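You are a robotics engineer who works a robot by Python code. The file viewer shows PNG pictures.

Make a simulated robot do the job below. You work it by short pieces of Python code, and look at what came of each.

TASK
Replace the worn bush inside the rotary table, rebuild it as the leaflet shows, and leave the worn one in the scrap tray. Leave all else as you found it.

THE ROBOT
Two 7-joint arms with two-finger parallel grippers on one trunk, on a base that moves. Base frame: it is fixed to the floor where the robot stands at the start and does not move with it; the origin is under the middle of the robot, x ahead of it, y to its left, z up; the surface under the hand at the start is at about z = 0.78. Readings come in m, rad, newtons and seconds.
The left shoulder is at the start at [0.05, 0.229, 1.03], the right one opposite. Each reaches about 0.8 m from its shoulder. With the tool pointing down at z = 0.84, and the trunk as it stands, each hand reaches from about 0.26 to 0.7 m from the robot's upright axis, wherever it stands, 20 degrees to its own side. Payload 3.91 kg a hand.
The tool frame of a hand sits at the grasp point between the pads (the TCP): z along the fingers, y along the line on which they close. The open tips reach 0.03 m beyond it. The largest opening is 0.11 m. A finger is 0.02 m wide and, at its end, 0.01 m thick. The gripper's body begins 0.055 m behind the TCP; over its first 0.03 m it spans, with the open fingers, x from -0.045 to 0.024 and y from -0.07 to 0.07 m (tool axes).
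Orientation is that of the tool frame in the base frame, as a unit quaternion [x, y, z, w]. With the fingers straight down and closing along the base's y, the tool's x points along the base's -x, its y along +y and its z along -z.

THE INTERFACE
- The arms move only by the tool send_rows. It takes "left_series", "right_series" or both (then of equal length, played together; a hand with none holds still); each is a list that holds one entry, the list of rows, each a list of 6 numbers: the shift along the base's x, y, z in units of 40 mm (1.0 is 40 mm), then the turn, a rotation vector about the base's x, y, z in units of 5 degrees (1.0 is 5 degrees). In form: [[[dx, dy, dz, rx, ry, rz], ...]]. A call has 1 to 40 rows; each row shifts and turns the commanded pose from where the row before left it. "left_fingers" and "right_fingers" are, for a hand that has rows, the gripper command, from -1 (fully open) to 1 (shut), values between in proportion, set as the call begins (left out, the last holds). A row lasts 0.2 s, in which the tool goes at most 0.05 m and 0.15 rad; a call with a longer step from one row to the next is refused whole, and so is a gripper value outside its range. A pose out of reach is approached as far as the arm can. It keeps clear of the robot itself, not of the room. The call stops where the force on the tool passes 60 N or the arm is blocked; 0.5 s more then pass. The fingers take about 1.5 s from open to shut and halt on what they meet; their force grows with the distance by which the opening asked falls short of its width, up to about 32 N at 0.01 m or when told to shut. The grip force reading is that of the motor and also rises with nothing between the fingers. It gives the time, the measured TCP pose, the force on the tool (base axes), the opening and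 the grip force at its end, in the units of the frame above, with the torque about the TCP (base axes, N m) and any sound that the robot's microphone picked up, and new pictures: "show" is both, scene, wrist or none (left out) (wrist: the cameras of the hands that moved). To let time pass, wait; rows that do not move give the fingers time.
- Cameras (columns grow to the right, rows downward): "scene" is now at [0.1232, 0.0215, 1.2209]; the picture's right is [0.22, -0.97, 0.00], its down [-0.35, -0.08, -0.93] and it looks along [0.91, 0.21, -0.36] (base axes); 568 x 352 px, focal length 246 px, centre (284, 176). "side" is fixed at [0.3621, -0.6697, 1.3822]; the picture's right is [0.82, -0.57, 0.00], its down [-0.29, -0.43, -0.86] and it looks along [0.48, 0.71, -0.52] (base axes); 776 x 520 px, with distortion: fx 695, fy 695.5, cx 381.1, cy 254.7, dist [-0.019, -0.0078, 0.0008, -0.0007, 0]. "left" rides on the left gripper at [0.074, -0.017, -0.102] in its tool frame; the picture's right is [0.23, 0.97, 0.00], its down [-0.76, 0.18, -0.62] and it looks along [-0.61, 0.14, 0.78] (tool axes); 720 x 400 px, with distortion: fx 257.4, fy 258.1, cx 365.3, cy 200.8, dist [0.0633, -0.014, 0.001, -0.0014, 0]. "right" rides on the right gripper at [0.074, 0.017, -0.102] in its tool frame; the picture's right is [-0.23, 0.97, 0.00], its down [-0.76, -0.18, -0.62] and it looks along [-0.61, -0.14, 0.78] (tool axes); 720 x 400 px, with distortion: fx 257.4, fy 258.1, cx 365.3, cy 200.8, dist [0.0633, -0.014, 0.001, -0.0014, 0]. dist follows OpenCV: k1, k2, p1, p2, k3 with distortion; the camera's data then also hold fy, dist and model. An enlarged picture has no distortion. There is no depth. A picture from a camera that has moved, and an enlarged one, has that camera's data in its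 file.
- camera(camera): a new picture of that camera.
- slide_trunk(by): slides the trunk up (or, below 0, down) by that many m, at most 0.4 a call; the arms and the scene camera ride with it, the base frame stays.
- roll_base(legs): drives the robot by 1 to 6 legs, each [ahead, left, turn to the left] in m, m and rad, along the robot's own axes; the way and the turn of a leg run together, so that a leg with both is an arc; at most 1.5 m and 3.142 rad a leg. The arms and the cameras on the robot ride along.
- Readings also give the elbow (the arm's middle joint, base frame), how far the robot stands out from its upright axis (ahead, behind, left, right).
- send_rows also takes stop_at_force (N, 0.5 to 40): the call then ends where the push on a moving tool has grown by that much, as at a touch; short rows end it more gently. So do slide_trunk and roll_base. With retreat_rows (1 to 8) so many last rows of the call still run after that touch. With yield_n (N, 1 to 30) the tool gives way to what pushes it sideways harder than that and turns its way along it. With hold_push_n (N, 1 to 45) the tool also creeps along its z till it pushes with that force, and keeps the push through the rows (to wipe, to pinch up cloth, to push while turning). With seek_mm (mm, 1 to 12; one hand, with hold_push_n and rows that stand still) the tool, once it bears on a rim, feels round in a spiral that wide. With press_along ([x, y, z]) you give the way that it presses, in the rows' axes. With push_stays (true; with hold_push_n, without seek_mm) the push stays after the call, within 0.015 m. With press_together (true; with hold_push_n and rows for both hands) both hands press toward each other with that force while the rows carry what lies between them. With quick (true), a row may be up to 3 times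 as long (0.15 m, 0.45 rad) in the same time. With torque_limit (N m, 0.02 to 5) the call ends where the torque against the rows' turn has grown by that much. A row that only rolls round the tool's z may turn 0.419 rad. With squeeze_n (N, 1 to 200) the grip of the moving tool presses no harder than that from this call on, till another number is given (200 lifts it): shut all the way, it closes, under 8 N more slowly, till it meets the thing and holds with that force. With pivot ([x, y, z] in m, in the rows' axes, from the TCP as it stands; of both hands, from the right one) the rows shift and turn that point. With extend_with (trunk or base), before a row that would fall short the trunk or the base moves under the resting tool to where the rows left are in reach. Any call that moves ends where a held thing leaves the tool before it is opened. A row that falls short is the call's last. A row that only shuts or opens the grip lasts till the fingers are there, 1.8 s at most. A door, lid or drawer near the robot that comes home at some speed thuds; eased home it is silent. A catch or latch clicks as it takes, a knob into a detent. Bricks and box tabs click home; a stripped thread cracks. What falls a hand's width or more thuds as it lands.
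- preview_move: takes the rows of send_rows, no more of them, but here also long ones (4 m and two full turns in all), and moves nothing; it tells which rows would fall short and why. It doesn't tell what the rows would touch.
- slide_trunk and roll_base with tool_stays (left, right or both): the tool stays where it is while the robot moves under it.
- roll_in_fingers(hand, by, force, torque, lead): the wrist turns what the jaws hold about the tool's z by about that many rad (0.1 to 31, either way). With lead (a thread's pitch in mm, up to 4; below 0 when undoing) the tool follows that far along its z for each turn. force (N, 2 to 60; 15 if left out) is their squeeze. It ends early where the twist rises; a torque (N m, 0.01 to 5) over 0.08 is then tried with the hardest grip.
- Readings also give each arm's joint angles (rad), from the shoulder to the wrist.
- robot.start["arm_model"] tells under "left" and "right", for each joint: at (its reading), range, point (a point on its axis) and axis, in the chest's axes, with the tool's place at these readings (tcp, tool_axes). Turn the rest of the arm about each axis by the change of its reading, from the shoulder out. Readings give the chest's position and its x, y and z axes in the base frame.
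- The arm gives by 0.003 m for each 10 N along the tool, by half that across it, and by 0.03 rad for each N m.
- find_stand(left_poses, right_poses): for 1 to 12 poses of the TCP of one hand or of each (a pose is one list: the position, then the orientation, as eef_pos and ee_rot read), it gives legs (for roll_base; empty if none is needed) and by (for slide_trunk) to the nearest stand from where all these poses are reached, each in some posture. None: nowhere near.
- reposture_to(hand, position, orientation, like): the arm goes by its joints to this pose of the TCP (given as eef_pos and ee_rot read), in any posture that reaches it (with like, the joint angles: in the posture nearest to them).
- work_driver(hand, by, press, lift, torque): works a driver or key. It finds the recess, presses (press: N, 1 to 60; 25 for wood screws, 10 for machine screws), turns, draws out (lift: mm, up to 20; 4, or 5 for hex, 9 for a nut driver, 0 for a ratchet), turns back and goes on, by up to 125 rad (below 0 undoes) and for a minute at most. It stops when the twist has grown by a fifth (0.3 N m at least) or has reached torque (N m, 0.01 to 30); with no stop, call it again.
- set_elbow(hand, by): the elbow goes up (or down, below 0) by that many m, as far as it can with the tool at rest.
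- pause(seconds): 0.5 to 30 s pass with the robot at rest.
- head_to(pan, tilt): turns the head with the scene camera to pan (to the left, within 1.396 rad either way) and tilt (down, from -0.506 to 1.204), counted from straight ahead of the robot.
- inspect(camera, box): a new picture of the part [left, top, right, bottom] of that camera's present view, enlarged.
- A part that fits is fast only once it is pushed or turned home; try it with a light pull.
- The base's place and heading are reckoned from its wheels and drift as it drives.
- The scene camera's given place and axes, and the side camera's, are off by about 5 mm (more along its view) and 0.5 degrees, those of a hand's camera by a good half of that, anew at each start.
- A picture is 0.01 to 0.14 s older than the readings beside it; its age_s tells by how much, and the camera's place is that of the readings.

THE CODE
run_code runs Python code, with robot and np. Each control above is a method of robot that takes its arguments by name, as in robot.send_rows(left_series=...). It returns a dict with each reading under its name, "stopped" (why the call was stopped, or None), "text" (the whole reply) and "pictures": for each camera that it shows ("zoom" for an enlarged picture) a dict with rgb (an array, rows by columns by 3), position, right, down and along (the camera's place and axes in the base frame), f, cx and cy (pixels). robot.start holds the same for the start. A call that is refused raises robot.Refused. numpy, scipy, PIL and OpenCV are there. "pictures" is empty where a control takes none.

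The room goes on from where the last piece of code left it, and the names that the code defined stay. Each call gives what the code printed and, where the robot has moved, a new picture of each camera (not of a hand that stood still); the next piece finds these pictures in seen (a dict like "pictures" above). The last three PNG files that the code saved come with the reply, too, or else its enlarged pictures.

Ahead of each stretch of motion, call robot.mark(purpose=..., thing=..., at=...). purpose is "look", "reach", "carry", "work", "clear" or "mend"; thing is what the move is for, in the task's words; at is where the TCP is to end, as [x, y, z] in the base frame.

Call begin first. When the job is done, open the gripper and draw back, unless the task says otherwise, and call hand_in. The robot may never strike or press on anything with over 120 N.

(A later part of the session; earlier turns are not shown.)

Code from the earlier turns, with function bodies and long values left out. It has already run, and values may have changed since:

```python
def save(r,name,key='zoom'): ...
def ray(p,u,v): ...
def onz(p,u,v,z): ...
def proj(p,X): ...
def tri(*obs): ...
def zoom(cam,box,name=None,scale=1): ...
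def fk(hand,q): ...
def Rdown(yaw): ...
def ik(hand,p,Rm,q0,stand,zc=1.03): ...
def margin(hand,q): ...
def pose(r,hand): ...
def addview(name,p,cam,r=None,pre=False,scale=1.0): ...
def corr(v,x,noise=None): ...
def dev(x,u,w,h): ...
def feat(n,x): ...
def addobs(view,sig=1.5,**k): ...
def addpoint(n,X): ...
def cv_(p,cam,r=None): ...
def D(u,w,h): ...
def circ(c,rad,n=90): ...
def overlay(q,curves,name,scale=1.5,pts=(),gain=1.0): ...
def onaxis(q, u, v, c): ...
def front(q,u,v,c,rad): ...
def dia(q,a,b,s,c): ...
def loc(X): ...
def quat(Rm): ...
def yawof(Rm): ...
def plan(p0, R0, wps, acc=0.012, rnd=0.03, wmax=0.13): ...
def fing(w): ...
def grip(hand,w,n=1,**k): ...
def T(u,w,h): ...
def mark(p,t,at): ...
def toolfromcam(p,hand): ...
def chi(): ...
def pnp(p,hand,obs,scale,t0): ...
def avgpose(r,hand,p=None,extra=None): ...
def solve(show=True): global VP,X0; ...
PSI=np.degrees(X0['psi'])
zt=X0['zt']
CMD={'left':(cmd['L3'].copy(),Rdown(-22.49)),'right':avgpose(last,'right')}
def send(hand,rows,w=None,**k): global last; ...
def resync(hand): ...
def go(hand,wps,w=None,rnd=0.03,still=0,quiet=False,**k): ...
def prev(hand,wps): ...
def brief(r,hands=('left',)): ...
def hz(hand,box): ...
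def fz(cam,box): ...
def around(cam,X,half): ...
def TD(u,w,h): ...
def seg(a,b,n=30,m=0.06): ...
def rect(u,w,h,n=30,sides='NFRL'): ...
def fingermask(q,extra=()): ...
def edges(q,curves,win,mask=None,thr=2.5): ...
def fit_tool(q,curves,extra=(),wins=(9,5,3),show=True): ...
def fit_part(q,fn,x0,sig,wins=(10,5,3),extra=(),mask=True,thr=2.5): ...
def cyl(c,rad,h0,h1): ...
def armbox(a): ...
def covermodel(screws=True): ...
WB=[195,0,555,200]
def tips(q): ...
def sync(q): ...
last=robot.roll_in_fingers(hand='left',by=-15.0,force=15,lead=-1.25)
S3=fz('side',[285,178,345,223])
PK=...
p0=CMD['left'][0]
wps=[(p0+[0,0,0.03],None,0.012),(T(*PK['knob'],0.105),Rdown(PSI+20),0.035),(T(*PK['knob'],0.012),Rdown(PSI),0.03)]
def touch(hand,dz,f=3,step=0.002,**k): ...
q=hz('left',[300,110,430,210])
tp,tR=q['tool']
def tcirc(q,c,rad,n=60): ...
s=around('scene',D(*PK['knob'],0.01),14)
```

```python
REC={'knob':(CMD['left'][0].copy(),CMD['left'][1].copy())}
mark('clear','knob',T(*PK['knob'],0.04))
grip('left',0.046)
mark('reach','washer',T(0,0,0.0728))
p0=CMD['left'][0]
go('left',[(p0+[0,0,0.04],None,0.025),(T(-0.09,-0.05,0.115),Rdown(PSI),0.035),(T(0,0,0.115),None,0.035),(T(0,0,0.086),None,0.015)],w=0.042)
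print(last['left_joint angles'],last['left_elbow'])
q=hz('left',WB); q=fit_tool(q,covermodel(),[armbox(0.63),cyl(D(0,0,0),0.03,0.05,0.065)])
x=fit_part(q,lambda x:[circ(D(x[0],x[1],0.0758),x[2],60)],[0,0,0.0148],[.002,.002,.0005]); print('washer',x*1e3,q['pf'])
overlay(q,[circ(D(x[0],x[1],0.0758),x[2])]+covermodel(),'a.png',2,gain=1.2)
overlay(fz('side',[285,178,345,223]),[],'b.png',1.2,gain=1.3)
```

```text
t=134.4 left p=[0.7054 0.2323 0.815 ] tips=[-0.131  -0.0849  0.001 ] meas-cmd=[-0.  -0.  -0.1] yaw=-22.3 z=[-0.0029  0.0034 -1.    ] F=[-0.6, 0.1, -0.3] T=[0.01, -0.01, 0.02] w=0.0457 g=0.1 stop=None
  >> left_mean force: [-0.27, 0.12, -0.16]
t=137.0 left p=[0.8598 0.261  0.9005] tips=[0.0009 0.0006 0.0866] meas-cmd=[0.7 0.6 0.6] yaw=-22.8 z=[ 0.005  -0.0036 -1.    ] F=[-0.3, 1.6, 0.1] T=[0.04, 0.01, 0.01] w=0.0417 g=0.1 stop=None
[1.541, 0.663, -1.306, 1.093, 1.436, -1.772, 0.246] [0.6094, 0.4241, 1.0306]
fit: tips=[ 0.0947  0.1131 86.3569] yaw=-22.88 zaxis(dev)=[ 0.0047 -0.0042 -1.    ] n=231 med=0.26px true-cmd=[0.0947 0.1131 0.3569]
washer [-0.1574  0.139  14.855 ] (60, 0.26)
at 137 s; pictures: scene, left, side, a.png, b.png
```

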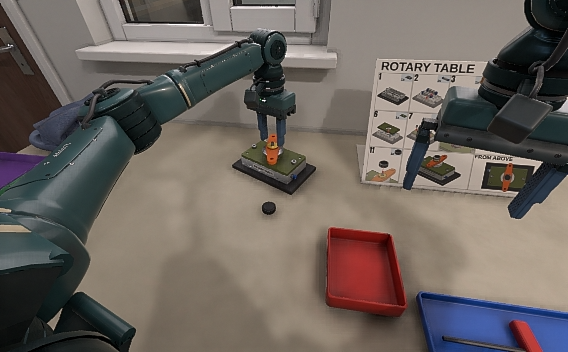

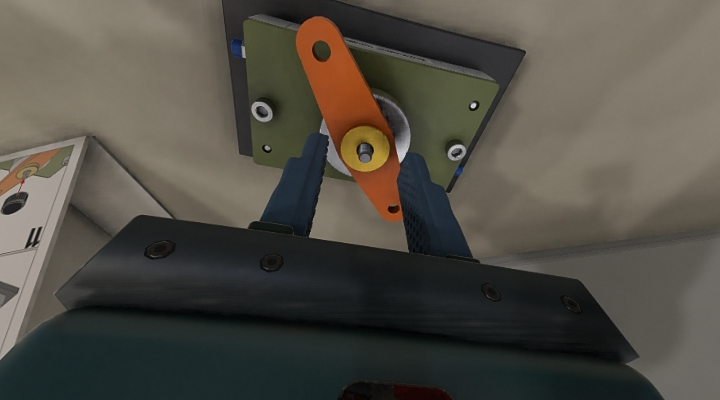

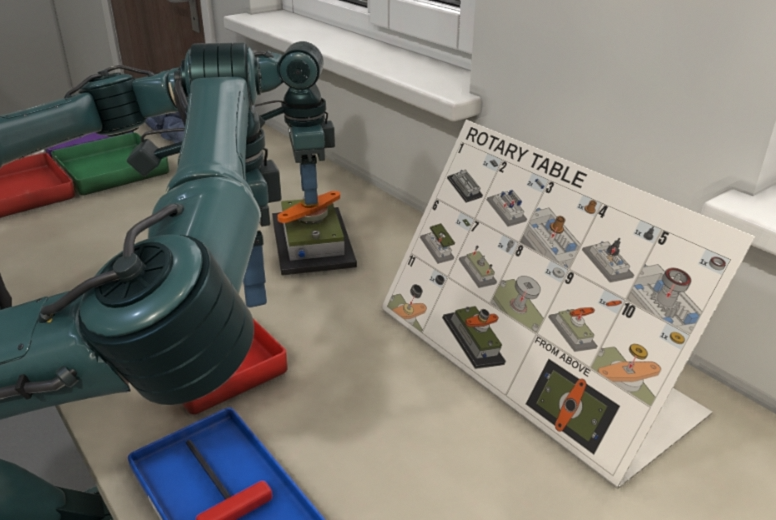

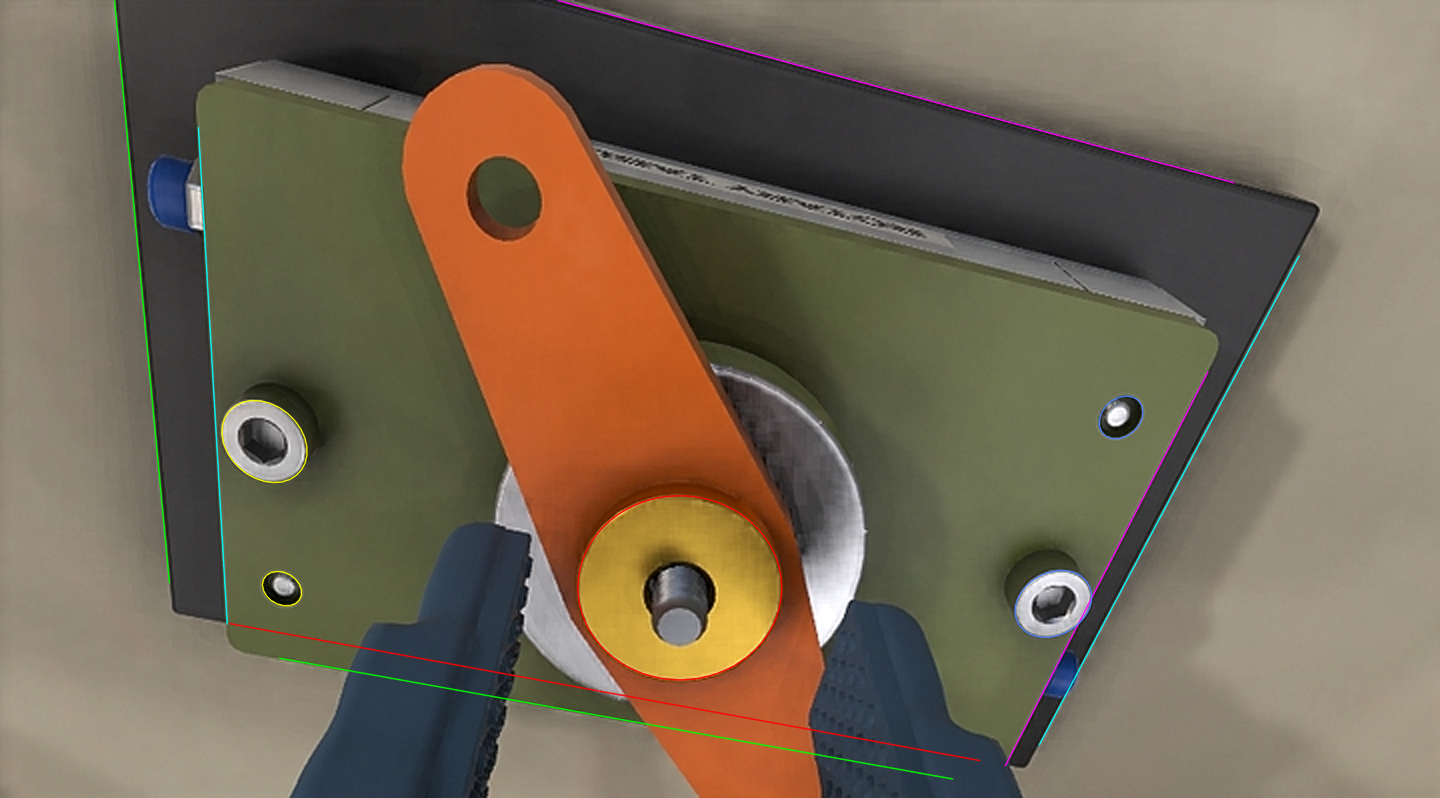

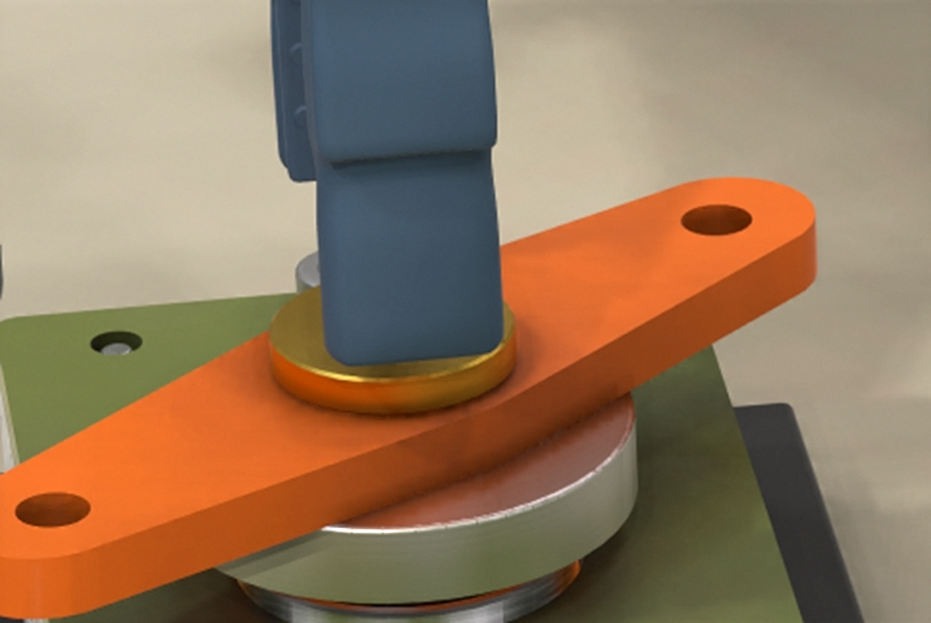

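```python
sync(q)
r=send('left',[[0,0,-0.1,0,0,0]]*2+[[0,0,-0.0375,0,0,0]]*8,stop_at_force=2.5); brief(r)
q=hz('left',WB); q=fit_tool(q,covermodel(),[armbox(0.63),cyl(D(0,0,0),0.03,0.05,0.065)])
overlay(fz('side',[285,178,345,223]),[],'b.png',1.2,gain=1.3)
```

```text
t=139.2 left p=[0.8588 0.2601 0.8863] tips=[ 0.0003 -0.0006  0.0724] meas-cmd=[0. 0. 0.] yaw=-22.8 z=[ 0.0057 -0.0033 -1.    ] F=[-0.5, 0.4, 0.9] T=[-0.01, -0.01, 0.0] w=0.0417 g=0.0 stop=stopped in row 9 (left hand): the force on the tool changed by as much as was asked; the commanded pose now lies on the row's line, as far along as the tool got
  >> stopped in row 9 (left hand): the force on the tool changed by as much as was asked; the commanded pose now lies on the row's line, as far along as the tool got
fit: tips=[-0.4692 -0.2313 71.8858] yaw=-22.85 zaxis(dev)=[ 0.0045 -0.0042 -1.    ] n=226 med=0.27px true-cmd=[-0.7404  0.3454 -0.5391]
at 139 s; pictures: scene, left, side, b.png
```

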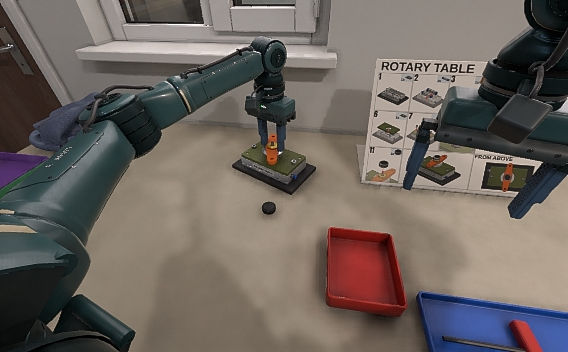

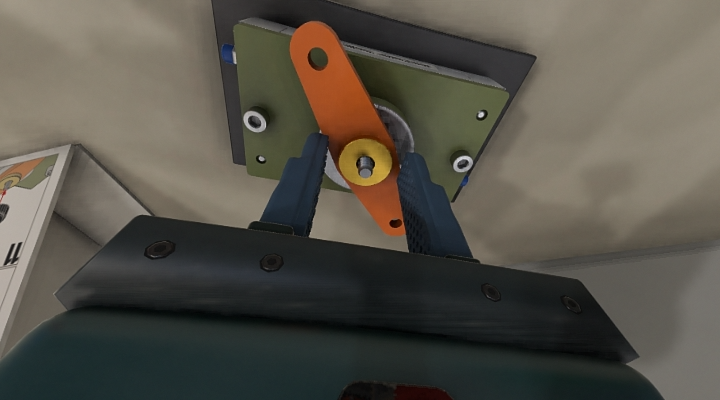

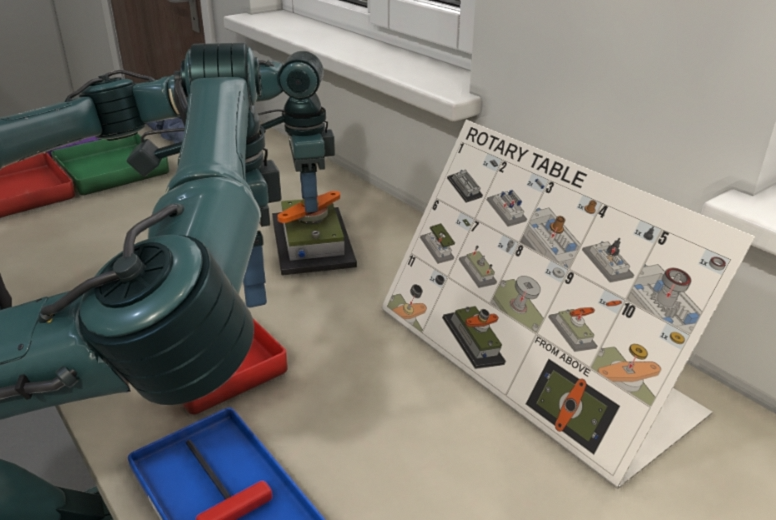

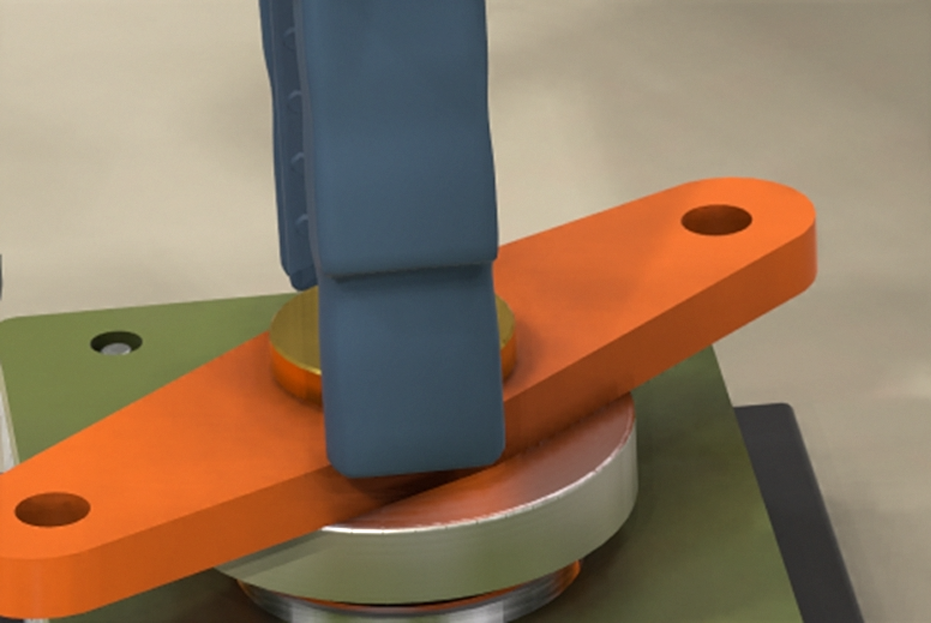

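```python
sync(q)
p=T(0,0,0.0726)-CMD['left'][0]
r=send('left',[np.r_[p/0.04,0,0,0],np.zeros(6)],w=0.0,squeeze_n=15); brief(r)
q=hz('left',WB); q=fit_tool(q,covermodel(),[armbox(0.63),cyl(D(0,0,0),0.03,0.05,0.065)])
```

```text
t=140.6 left p=[0.8599 0.2605 0.8862] tips=[0.0012 0.0001 0.0723] meas-cmd=[ 1.   0.2 -0.3] yaw=-22.8 z=[ 0.0047 -0.0041 -1.    ] F=[-0.5, 0.4, 1.0] T=[-0.04, 0.0, 0.0] w=0.0289 g=15.4 stop=None
fit: tips=[ 0.7098 -0.139  72.5459] yaw=-22.90 zaxis(dev)=[ 0.0047 -0.0041 -1.    ] n=232 med=0.27px true-cmd=[ 0.5137 -0.1117 -0.0547]
at 141 s; pictures: scene, left, side, 131_zoom.png
```

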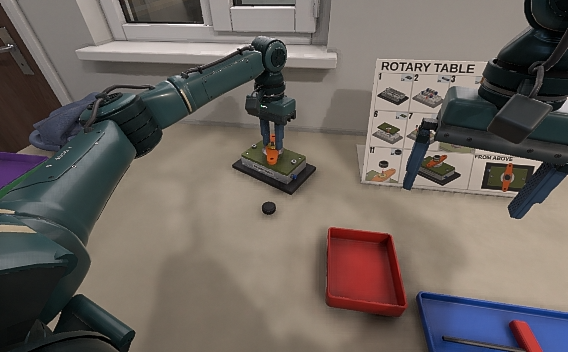

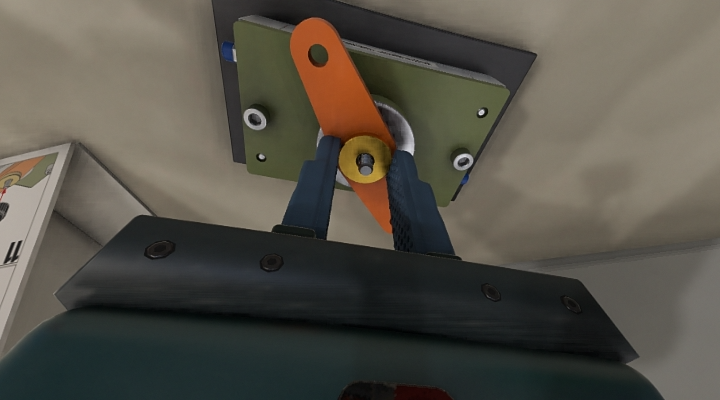

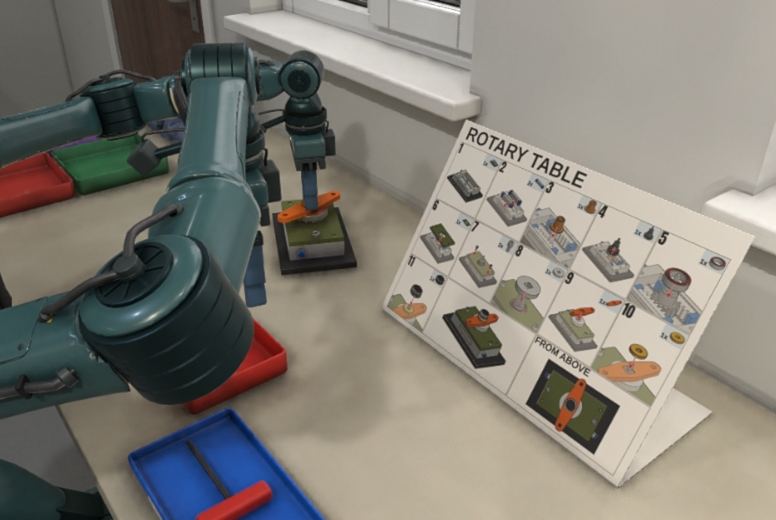

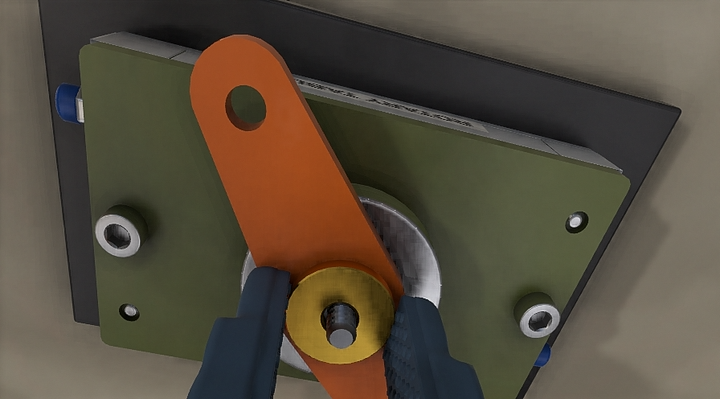

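```python
sync(q); p0=CMD['left'][0]
mark('carry','washer',T(*PK['washer'],-0.002))
go('left',[(p0+[0,0,0.042],None,0.008),(T(*PK['washer'],0.10),Rdown(PSI),0.035),(T(*PK['washer'],0.006),None,0.03)])
if not last['stopped']: touch('left',0.012,2.5,0.0015)
q=hz('left',[300,110,430,210])
x=fit_part(q,lambda x:[tcirc(q,[x[0],x[1],0.0266],0.01485)],[0,0],[.002,.002]); print(x*1e3,q['pf'])
overlay(q,[tcirc(q,[*x,0.0266],0.01485)],'a.png',1.2,gain=1.2)
```

```text
t=143.8 left p=[0.7325 0.2912 0.8192] tips=[-0.1286 -0.0202  0.0053] meas-cmd=[ 1.5 -0.2 -0.7] yaw=-22.4 z=[-0.0043  0.0021 -1.    ] F=[-0.2, 0.5, 0.3] T=[-0.02, -0.02, 0.0] w=0.0289 g=15.8 stop=None
t=145.9 left p=[0.7319 0.2928 0.8113] tips=[-0.1297 -0.019  -0.0026] meas-cmd=[0. 0. 0.] yaw=-22.4 z=[-0.004   0.0032 -1.    ] F=[0.4, 0.9, -0.1] T=[0.0, 0.02, 0.0] w=0.0289 g=15.3 stop=stopped in row 8 (left hand): the force on the tool changed by as much as was asked; the commanded pose now lies on the row's line, as far along as the tool got
  >> stopped in row 8 (left hand): the force on the tool changed by as much as was asked; the commanded pose now lies on the row's line, as far along as the tool got
[ 1.0122 -0.0573] (31, 0.52)
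at 146 s; pictures: scene, left, side, a.png
```

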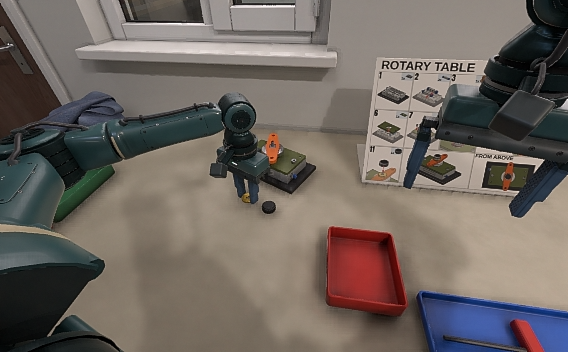

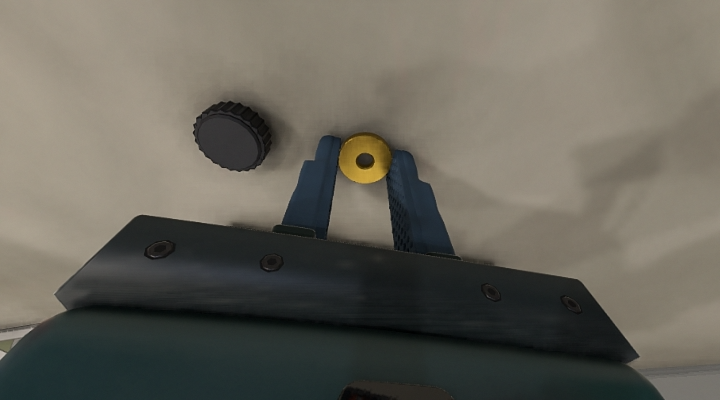

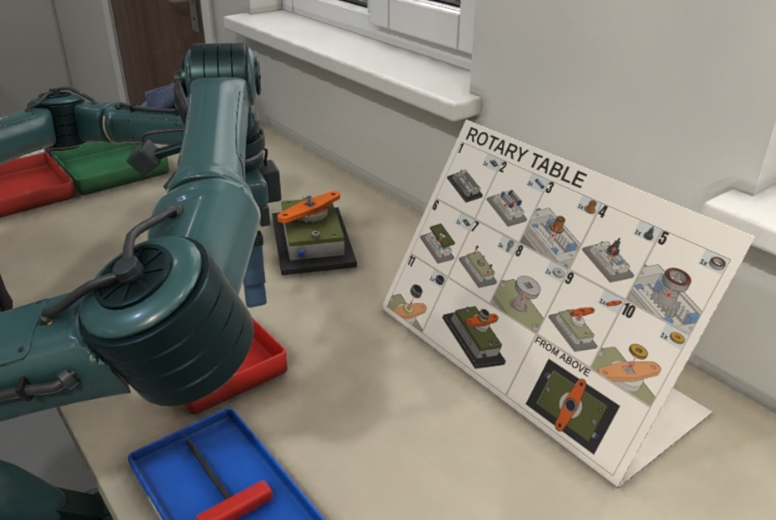

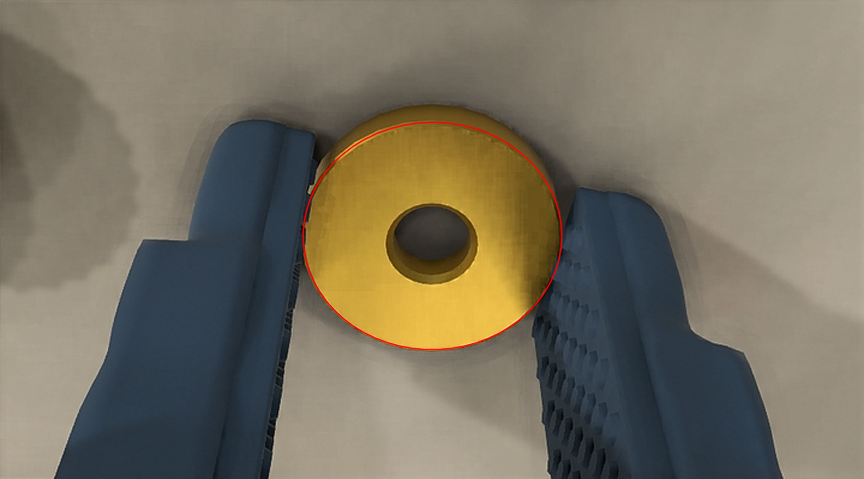

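```python
HT=-0.003
REC['washer']=(CMD['left'][0].copy(),CMD['left'][1].copy())
mark('clear','washer',T(*PK['washer'],0.04))
grip('left',0.044)
mark('reach','orange arm',T(0,0,0.065))
p0=CMD['left'][0]
go('left',[(p0+[0,0,0.04],None,0.025),(T(-0.10,-0.015,0.112),Rdown(PSI+15),0.035),(T(0,0,0.112),Rdown(PSI+37),0.035),(T(0,0,0.085),None,0.015)],w=0.05)
print(last['left_joint angles'],last['left_elbow'])
q=hz('left',WB); q=fit_tool(q,covermodel(),[armbox(0.63),cyl(D(0,0,0),0.03,0.05,0.065)])
def armholes(x,h=0.0721): 
    e=np.array([np.cos(x[2]),np.sin(x[2])])*X0['ah']; return [circ(D(x[0]+s*e[0],x[1]+s*e[1],h),x[3],40) for s in(-1,1)]
x=fit_part(q,armholes,[0,0,0.645,0.0045],[.002,.002,.05,.0005],wins=(12,6,3)); print('arm',x*1e3,np.degrees(x[2]),q['pf']); ARM0=x
overlay(q,armholes(x),'a.png',2,gain=1.2)
overlay(hz('left',[325,115,405,185]),[],'b.png',1.5,gain=1.4)
```

```text
t=146.4 left p=[0.7319 0.2927 0.8113] tips=[-0.1297 -0.019  -0.0026] meas-cmd=[ 0.  -0.1 -0. ] yaw=-22.4 z=[-0.0041  0.0031 -1.    ] F=[0.4, 0.1, -0.7] T=[0.02, 0.03, 0.0] w=0.044 g=0.1 stop=None
  >> left_mean force: [-0.25, 0.03, -0.36]
t=149.1 left p=[0.8571 0.2596 0.8986] tips=[-0.0012 -0.0017  0.0847] meas-cmd=[-1.2 -1.7 -0.3] yaw=14.4 z=[ 0.0004 -0.0002 -1.    ] F=[0.4, -0.6, -0.3] T=[0.03, -0.02, -0.03] w=0.0498 g=0.0 stop=None
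[1.517, 0.654, -1.258, 1.098, 1.4, -1.799, 0.901] [0.611, 0.42, 1.0205]
fit: tips=[-0.5291 -1.7547 84.389 ] yaw=14.13 zaxis(dev)=[ 0.0026 -0.0017 -1.    ] n=129 med=0.28px true-cmd=[-0.5291 -1.7547 -0.611 ]
arm [ -0.6407   0.1448 628.652    3.7203] 36.01910719936929 (36, 0.5)
at 149 s; pictures: scene, left, side, a.png, b.png
```

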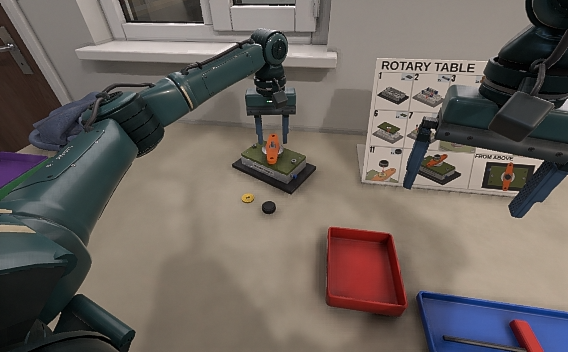

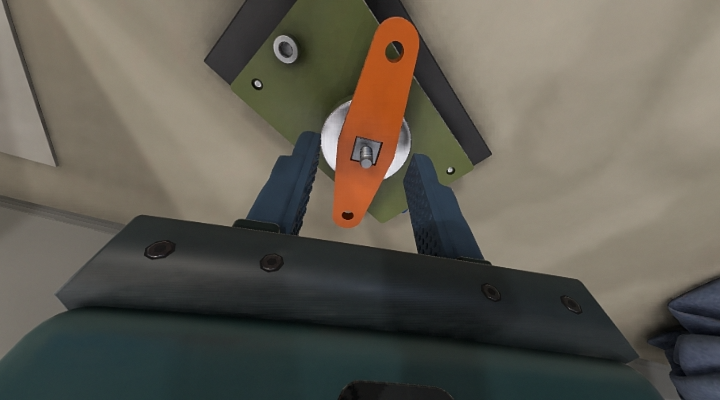

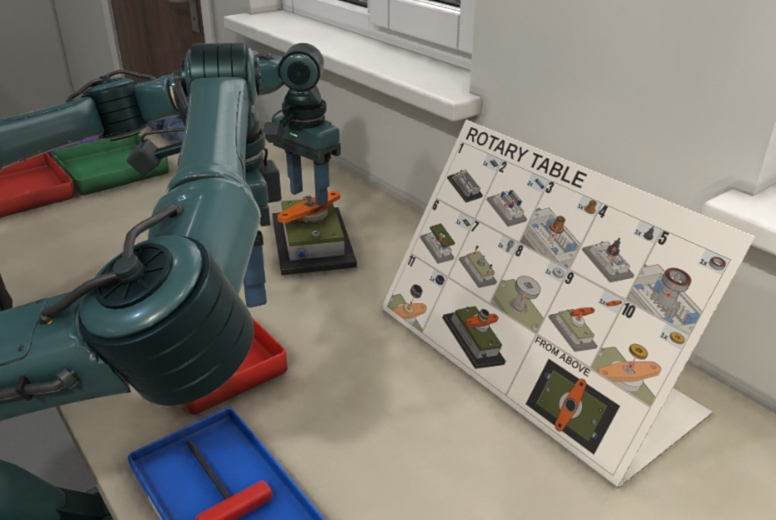

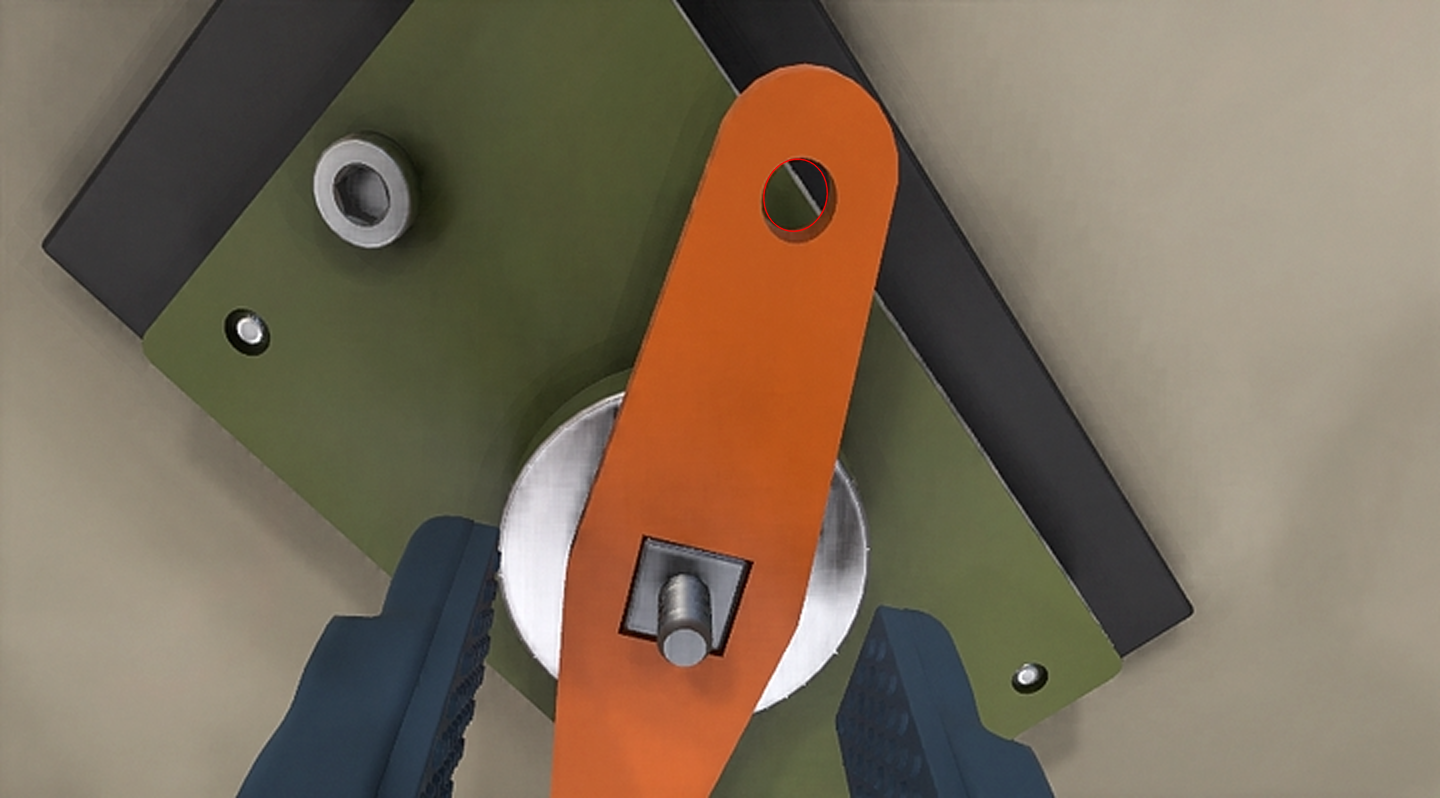

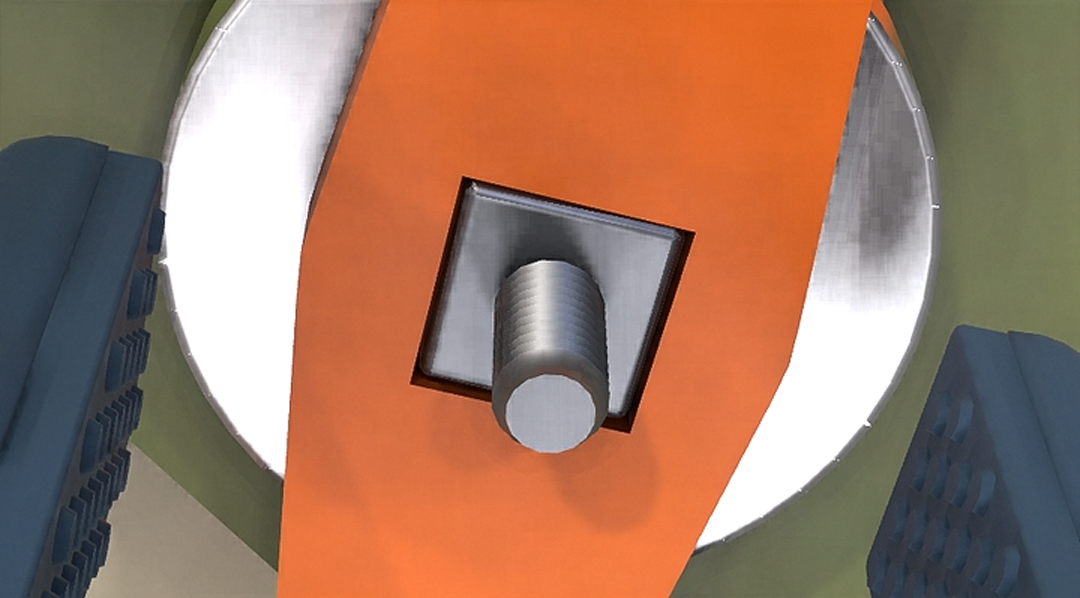

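```python
a=loc(onz(q,799.5/2,199.5/2,zt+0.0721)); ang=np.degrees(np.arctan2(-a[1],-a[0])); print(a,ang)
for uv in [(645,536),(753,561),(722,657),(619,633),(684,648)]: print(loc(onz(q,uv[0]/2,uv[1]/2,zt+0.0721)))
print('stud top',onaxis(q,684/2,648/2,D(0,0,0))[1]-zt)
sync(q); dy=CMD['left'][1]
go('left',[(T(0,0,0.0652),Rdown(PSI+ang+0.3),0.01)])
grip('left',0.0,2,squeeze_n=25)
mark('work','turn the arm back to mid-travel',T(0,0,0.0652))
r=send('left',[[0,0,0,0,0,-ang/5*f_] for f_ in (0.08,0.16,0.2,0.2,0.18,0.12,0.06)],torque_limit=0.4); brief(r)
q=hz('left',WB); q=fit_tool(q,covermodel(),[armbox(0.0),cyl(D(0,0,0),0.03,0.05,0.065)])
overlay(q,armholes([0,0,0,0.0043]),'a.png',2,gain=1.2)
```

```text
[-0.0443 -0.0308  0.0721] 34.81098261764846
[-0.0023 -0.0112  0.0721]
[-0.0116  0.0019  0.0721]
[0.002  0.0114 0.0721]
[ 0.0111 -0.0021  0.0721]
[0.0054 0.0064 0.0721]
stud top 0.08621350408199768
t=150.1 left p=[0.86   0.2609 0.8784] tips=[0.0009 0.0006 0.0645] meas-cmd=[ 0.9  0.6 -0.7] yaw=12.6 z=[ 0.0005 -0.0001 -1.    ] F=[0.3, 0.1, 0.3] T=[-0.02, 0.02, 0.0] w=0.0498 g=0.1 stop=None
t=151.2 left p=[0.8599 0.261  0.8784] tips=[0.0008 0.0006 0.0645] meas-cmd=[ 0.8  0.6 -0.7] yaw=12.6 z=[ 0.0006 -0.0002 -1.    ] F=[0.0, -1.0, 0.5] T=[0.01, -0.03, -0.02] w=0.0346 g=22.7 stop=None
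  >> left_mean force: [-0.07, -0.13, 0.29]
t=152.9 left p=[0.8593 0.2615 0.8798] tips=[0.0002 0.0008 0.0659] meas-cmd=[0.1 1.  0.7] yaw=-22.4 z=[ 0.0025 -0.0065 -1.    ] F=[0.3, -1.9, -0.2] T=[-0.06, 0.0, 0.08] w=0.0346 g=22.8 stop=None
fit: tips=[-0.0122  0.6606 66.1304] yaw=-22.42 zaxis(dev)=[ 0.0033 -0.0072 -1.    ] n=220 med=0.29px true-cmd=[-0.0122  0.6606  0.9304]
at 153 s; pictures: scene, left, side, a.png
```

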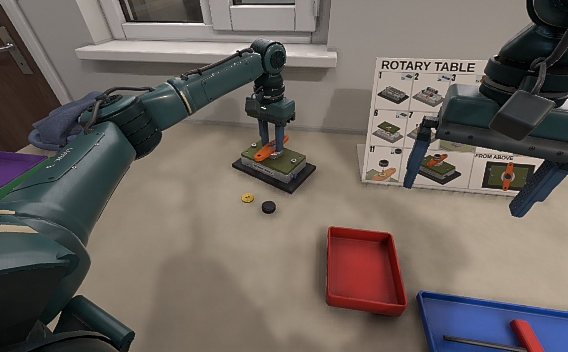

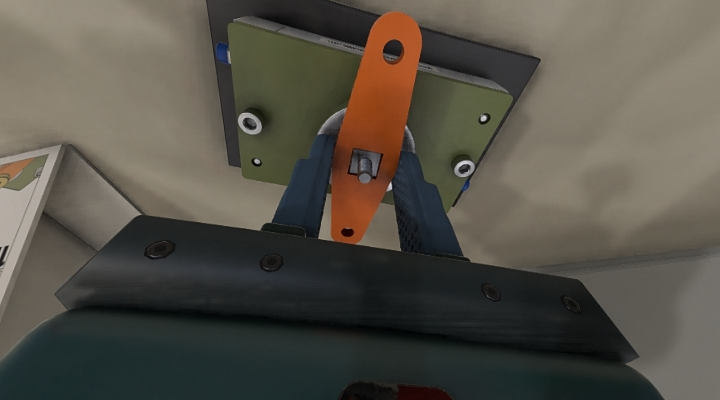

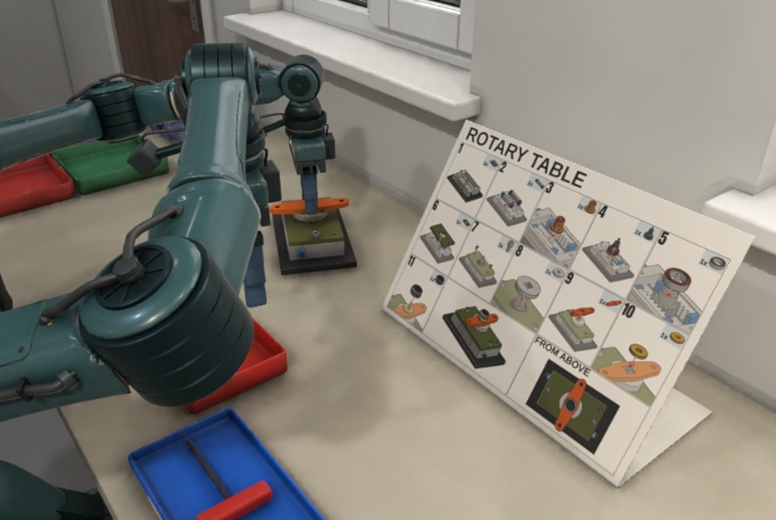

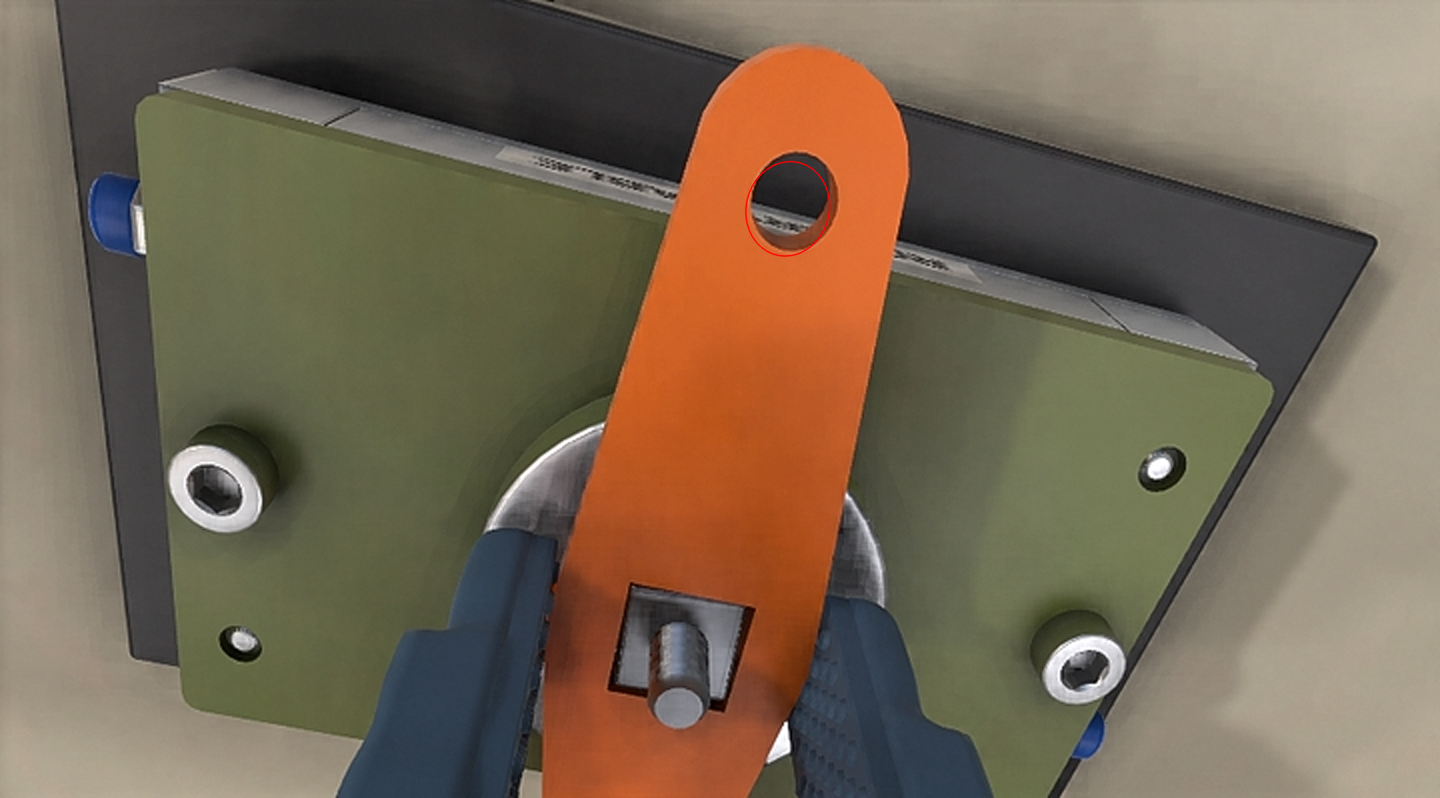

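```python
sync(q); p0=CMD['left'][0]; REC['arm_on']=q
mark('carry','orange arm',T(*PK['arm'],-0.001))
go('left',[(T(0,0.0002,0.112),None,0.008),(T(*PK['arm'],0.10),Rdown(PSI),0.035),(T(*PK['arm'],0.004),None,0.03)])
if not last['stopped']: touch('left',0.010,2.5,0.0015)
print(last['left_joint angles'],last['left_elbow'])
overlay(hz('left',WB),[],'a.png',1.2)
```

```text
t=156.6 left p=[0.8112 0.4595 0.8195] tips=[-0.1202  0.1652  0.0055] meas-cmd=[-0.3  0.3  1.5] yaw=-22.4 z=[ 0.0015 -0.0049 -1.    ] F=[-0.1, 0.1, -1.1] T=[0.04, 0.0, -0.01] w=0.0346 g=22.5 stop=None
t=158.5 left p=[0.8125 0.4587 0.8127] tips=[-0.1186  0.1651 -0.0012] meas-cmd=[0. 0. 0.] yaw=-22.3 z=[ 0.0029 -0.0036 -1.    ] F=[0.2, 0.2, -0.9] T=[0.03, 0.0, -0.02] w=0.0346 g=22.3 stop=stopped in row 7 (left hand): the force on the tool changed by as much as was asked; the commanded pose now lies on the row's line, as far along as the tool got
  >> stopped in row 7 (left hand): the force on the tool changed by as much as was asked; the commanded pose now lies on the row's line, as far along as the tool got
[1.333, 1.147, -1.311, 1.283, 1.468, -1.578, -0.035] [0.5214, 0.5423, 0.9989]
at 158 s; pictures: scene, left, side, a.png
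```

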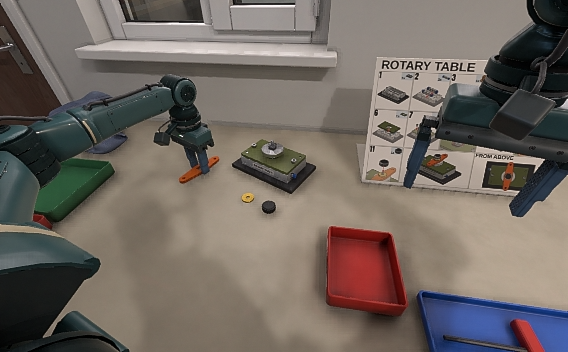

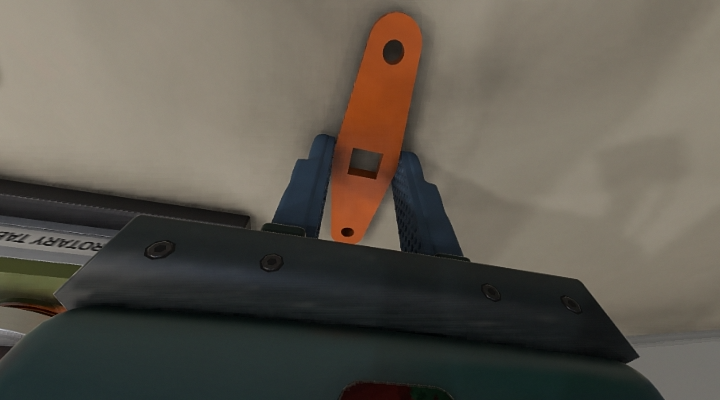

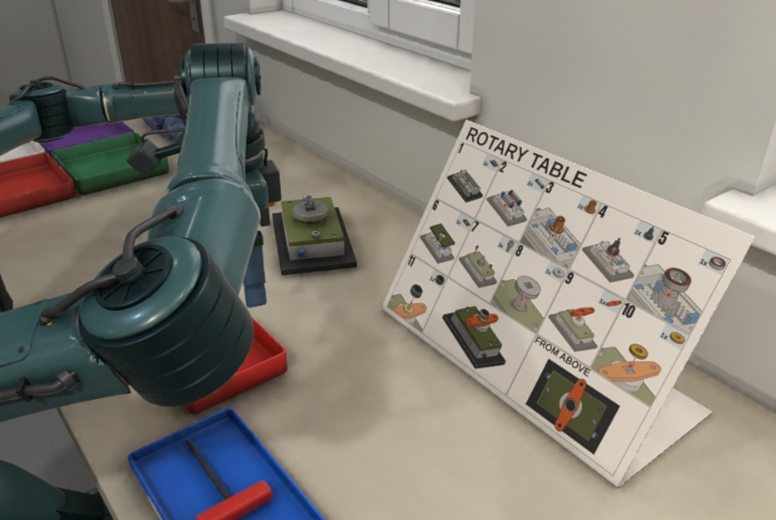

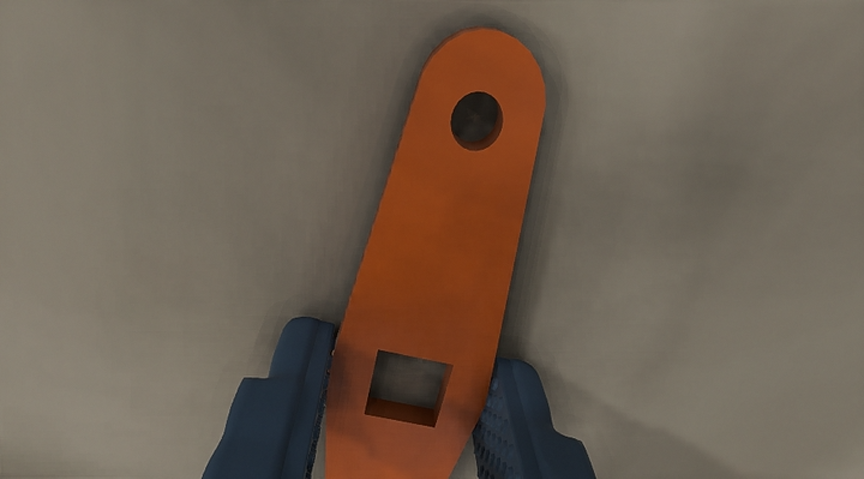

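```python
REC['arm']=(CMD['left'][0].copy(),CMD['left'][1].copy())
mark('clear','orange arm',T(*PK['arm'],0.04))
grip('left',0.05)
mark('reach','disc',T(0,0,0.055))
p0=CMD['left'][0]
go('left',[(p0+[0,0,0.04],None,0.025),(T(-0.09,0.125,0.11),Rdown(PSI),0.035),(T(0,0,0.11),None,0.035),(T(0,0,0.075),None,0.018)],w=0.072)
print(last['left_joint angles'],last['left_elbow'])
q=hz('left',WB); q=fit_tool(q,covermodel(),[cyl(D(0,0,0),0.03,0.05,0.065)])
x=fit_part(q,lambda x:[circ(D(x[0],x[1],0.0635),x[2],80)],[0,0,0.0287],[.002,.002,.0005]); print('disc',x*1e3,q['pf'])
def sq(u,w,a,half,h,n=14): 
    c,s=np.cos(a),np.sin(a); P_=[D(u+half*(c*i-s*j),w+half*(s*i+c*j),h) for i,j in((-1,-1),(1,-1),(1,1),(-1,1))]
    return [seg(P_[i],P_[(i+1)%4],n,0.1) for i in range(4)]
q2=hz('left',[325,115,405,185]); q2.update({k:q[k] for k in('position','right','down','along','tool')})
overlay(q2,[circ(D(x[0],x[1],0.0635),x[2])]+sq(0,0,0,0.0075,0.0712),'a.png',1.5,gain=1.2)
overlay(fz('side',[285,183,345,228]),[],'b.png',1.2,gain=1.3)
```

```text
t=159.0 left p=[0.8125 0.4587 0.8127] tips=[-0.1186  0.1651 -0.0013] meas-cmd=[-0.  -0.  -0.1] yaw=-22.3 z=[ 0.0029 -0.0036 -1.    ] F=[-0.9, 0.6, -0.4] T=[-0.01, -0.02, -0.02] w=0.0496 g=0.1 stop=None
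  >> left_mean force: [0.03, 0.23, -0.03]
t=161.8 left p=[0.8587 0.2594 0.888 ] tips=[ 0.0001 -0.0012  0.0741] meas-cmd=[ 0.3 -1.2 -0.9] yaw=-23.0 z=[-0.0063  0.0025 -1.    ] F=[0.5, -0.2, -1.0] T=[0.0, -0.04, -0.02] w=0.0716 g=0.1 stop=None
[1.506, 0.654, -1.271, 1.091, 1.403, -1.784, 0.243] [0.6151, 0.4213, 1.022]
fit: tips=[-0.9175 -0.8646 74.2158] yaw=-23.04 zaxis(dev)=[-0.007 -0.003 -1.   ] n=174 med=0.27px true-cmd=[-0.9175 -0.8646 -0.7842]
disc [-0.3595  0.3331 28.7809] (80, 0.24)
at 162 s; pictures: scene, left, side, a.png, b.png
```

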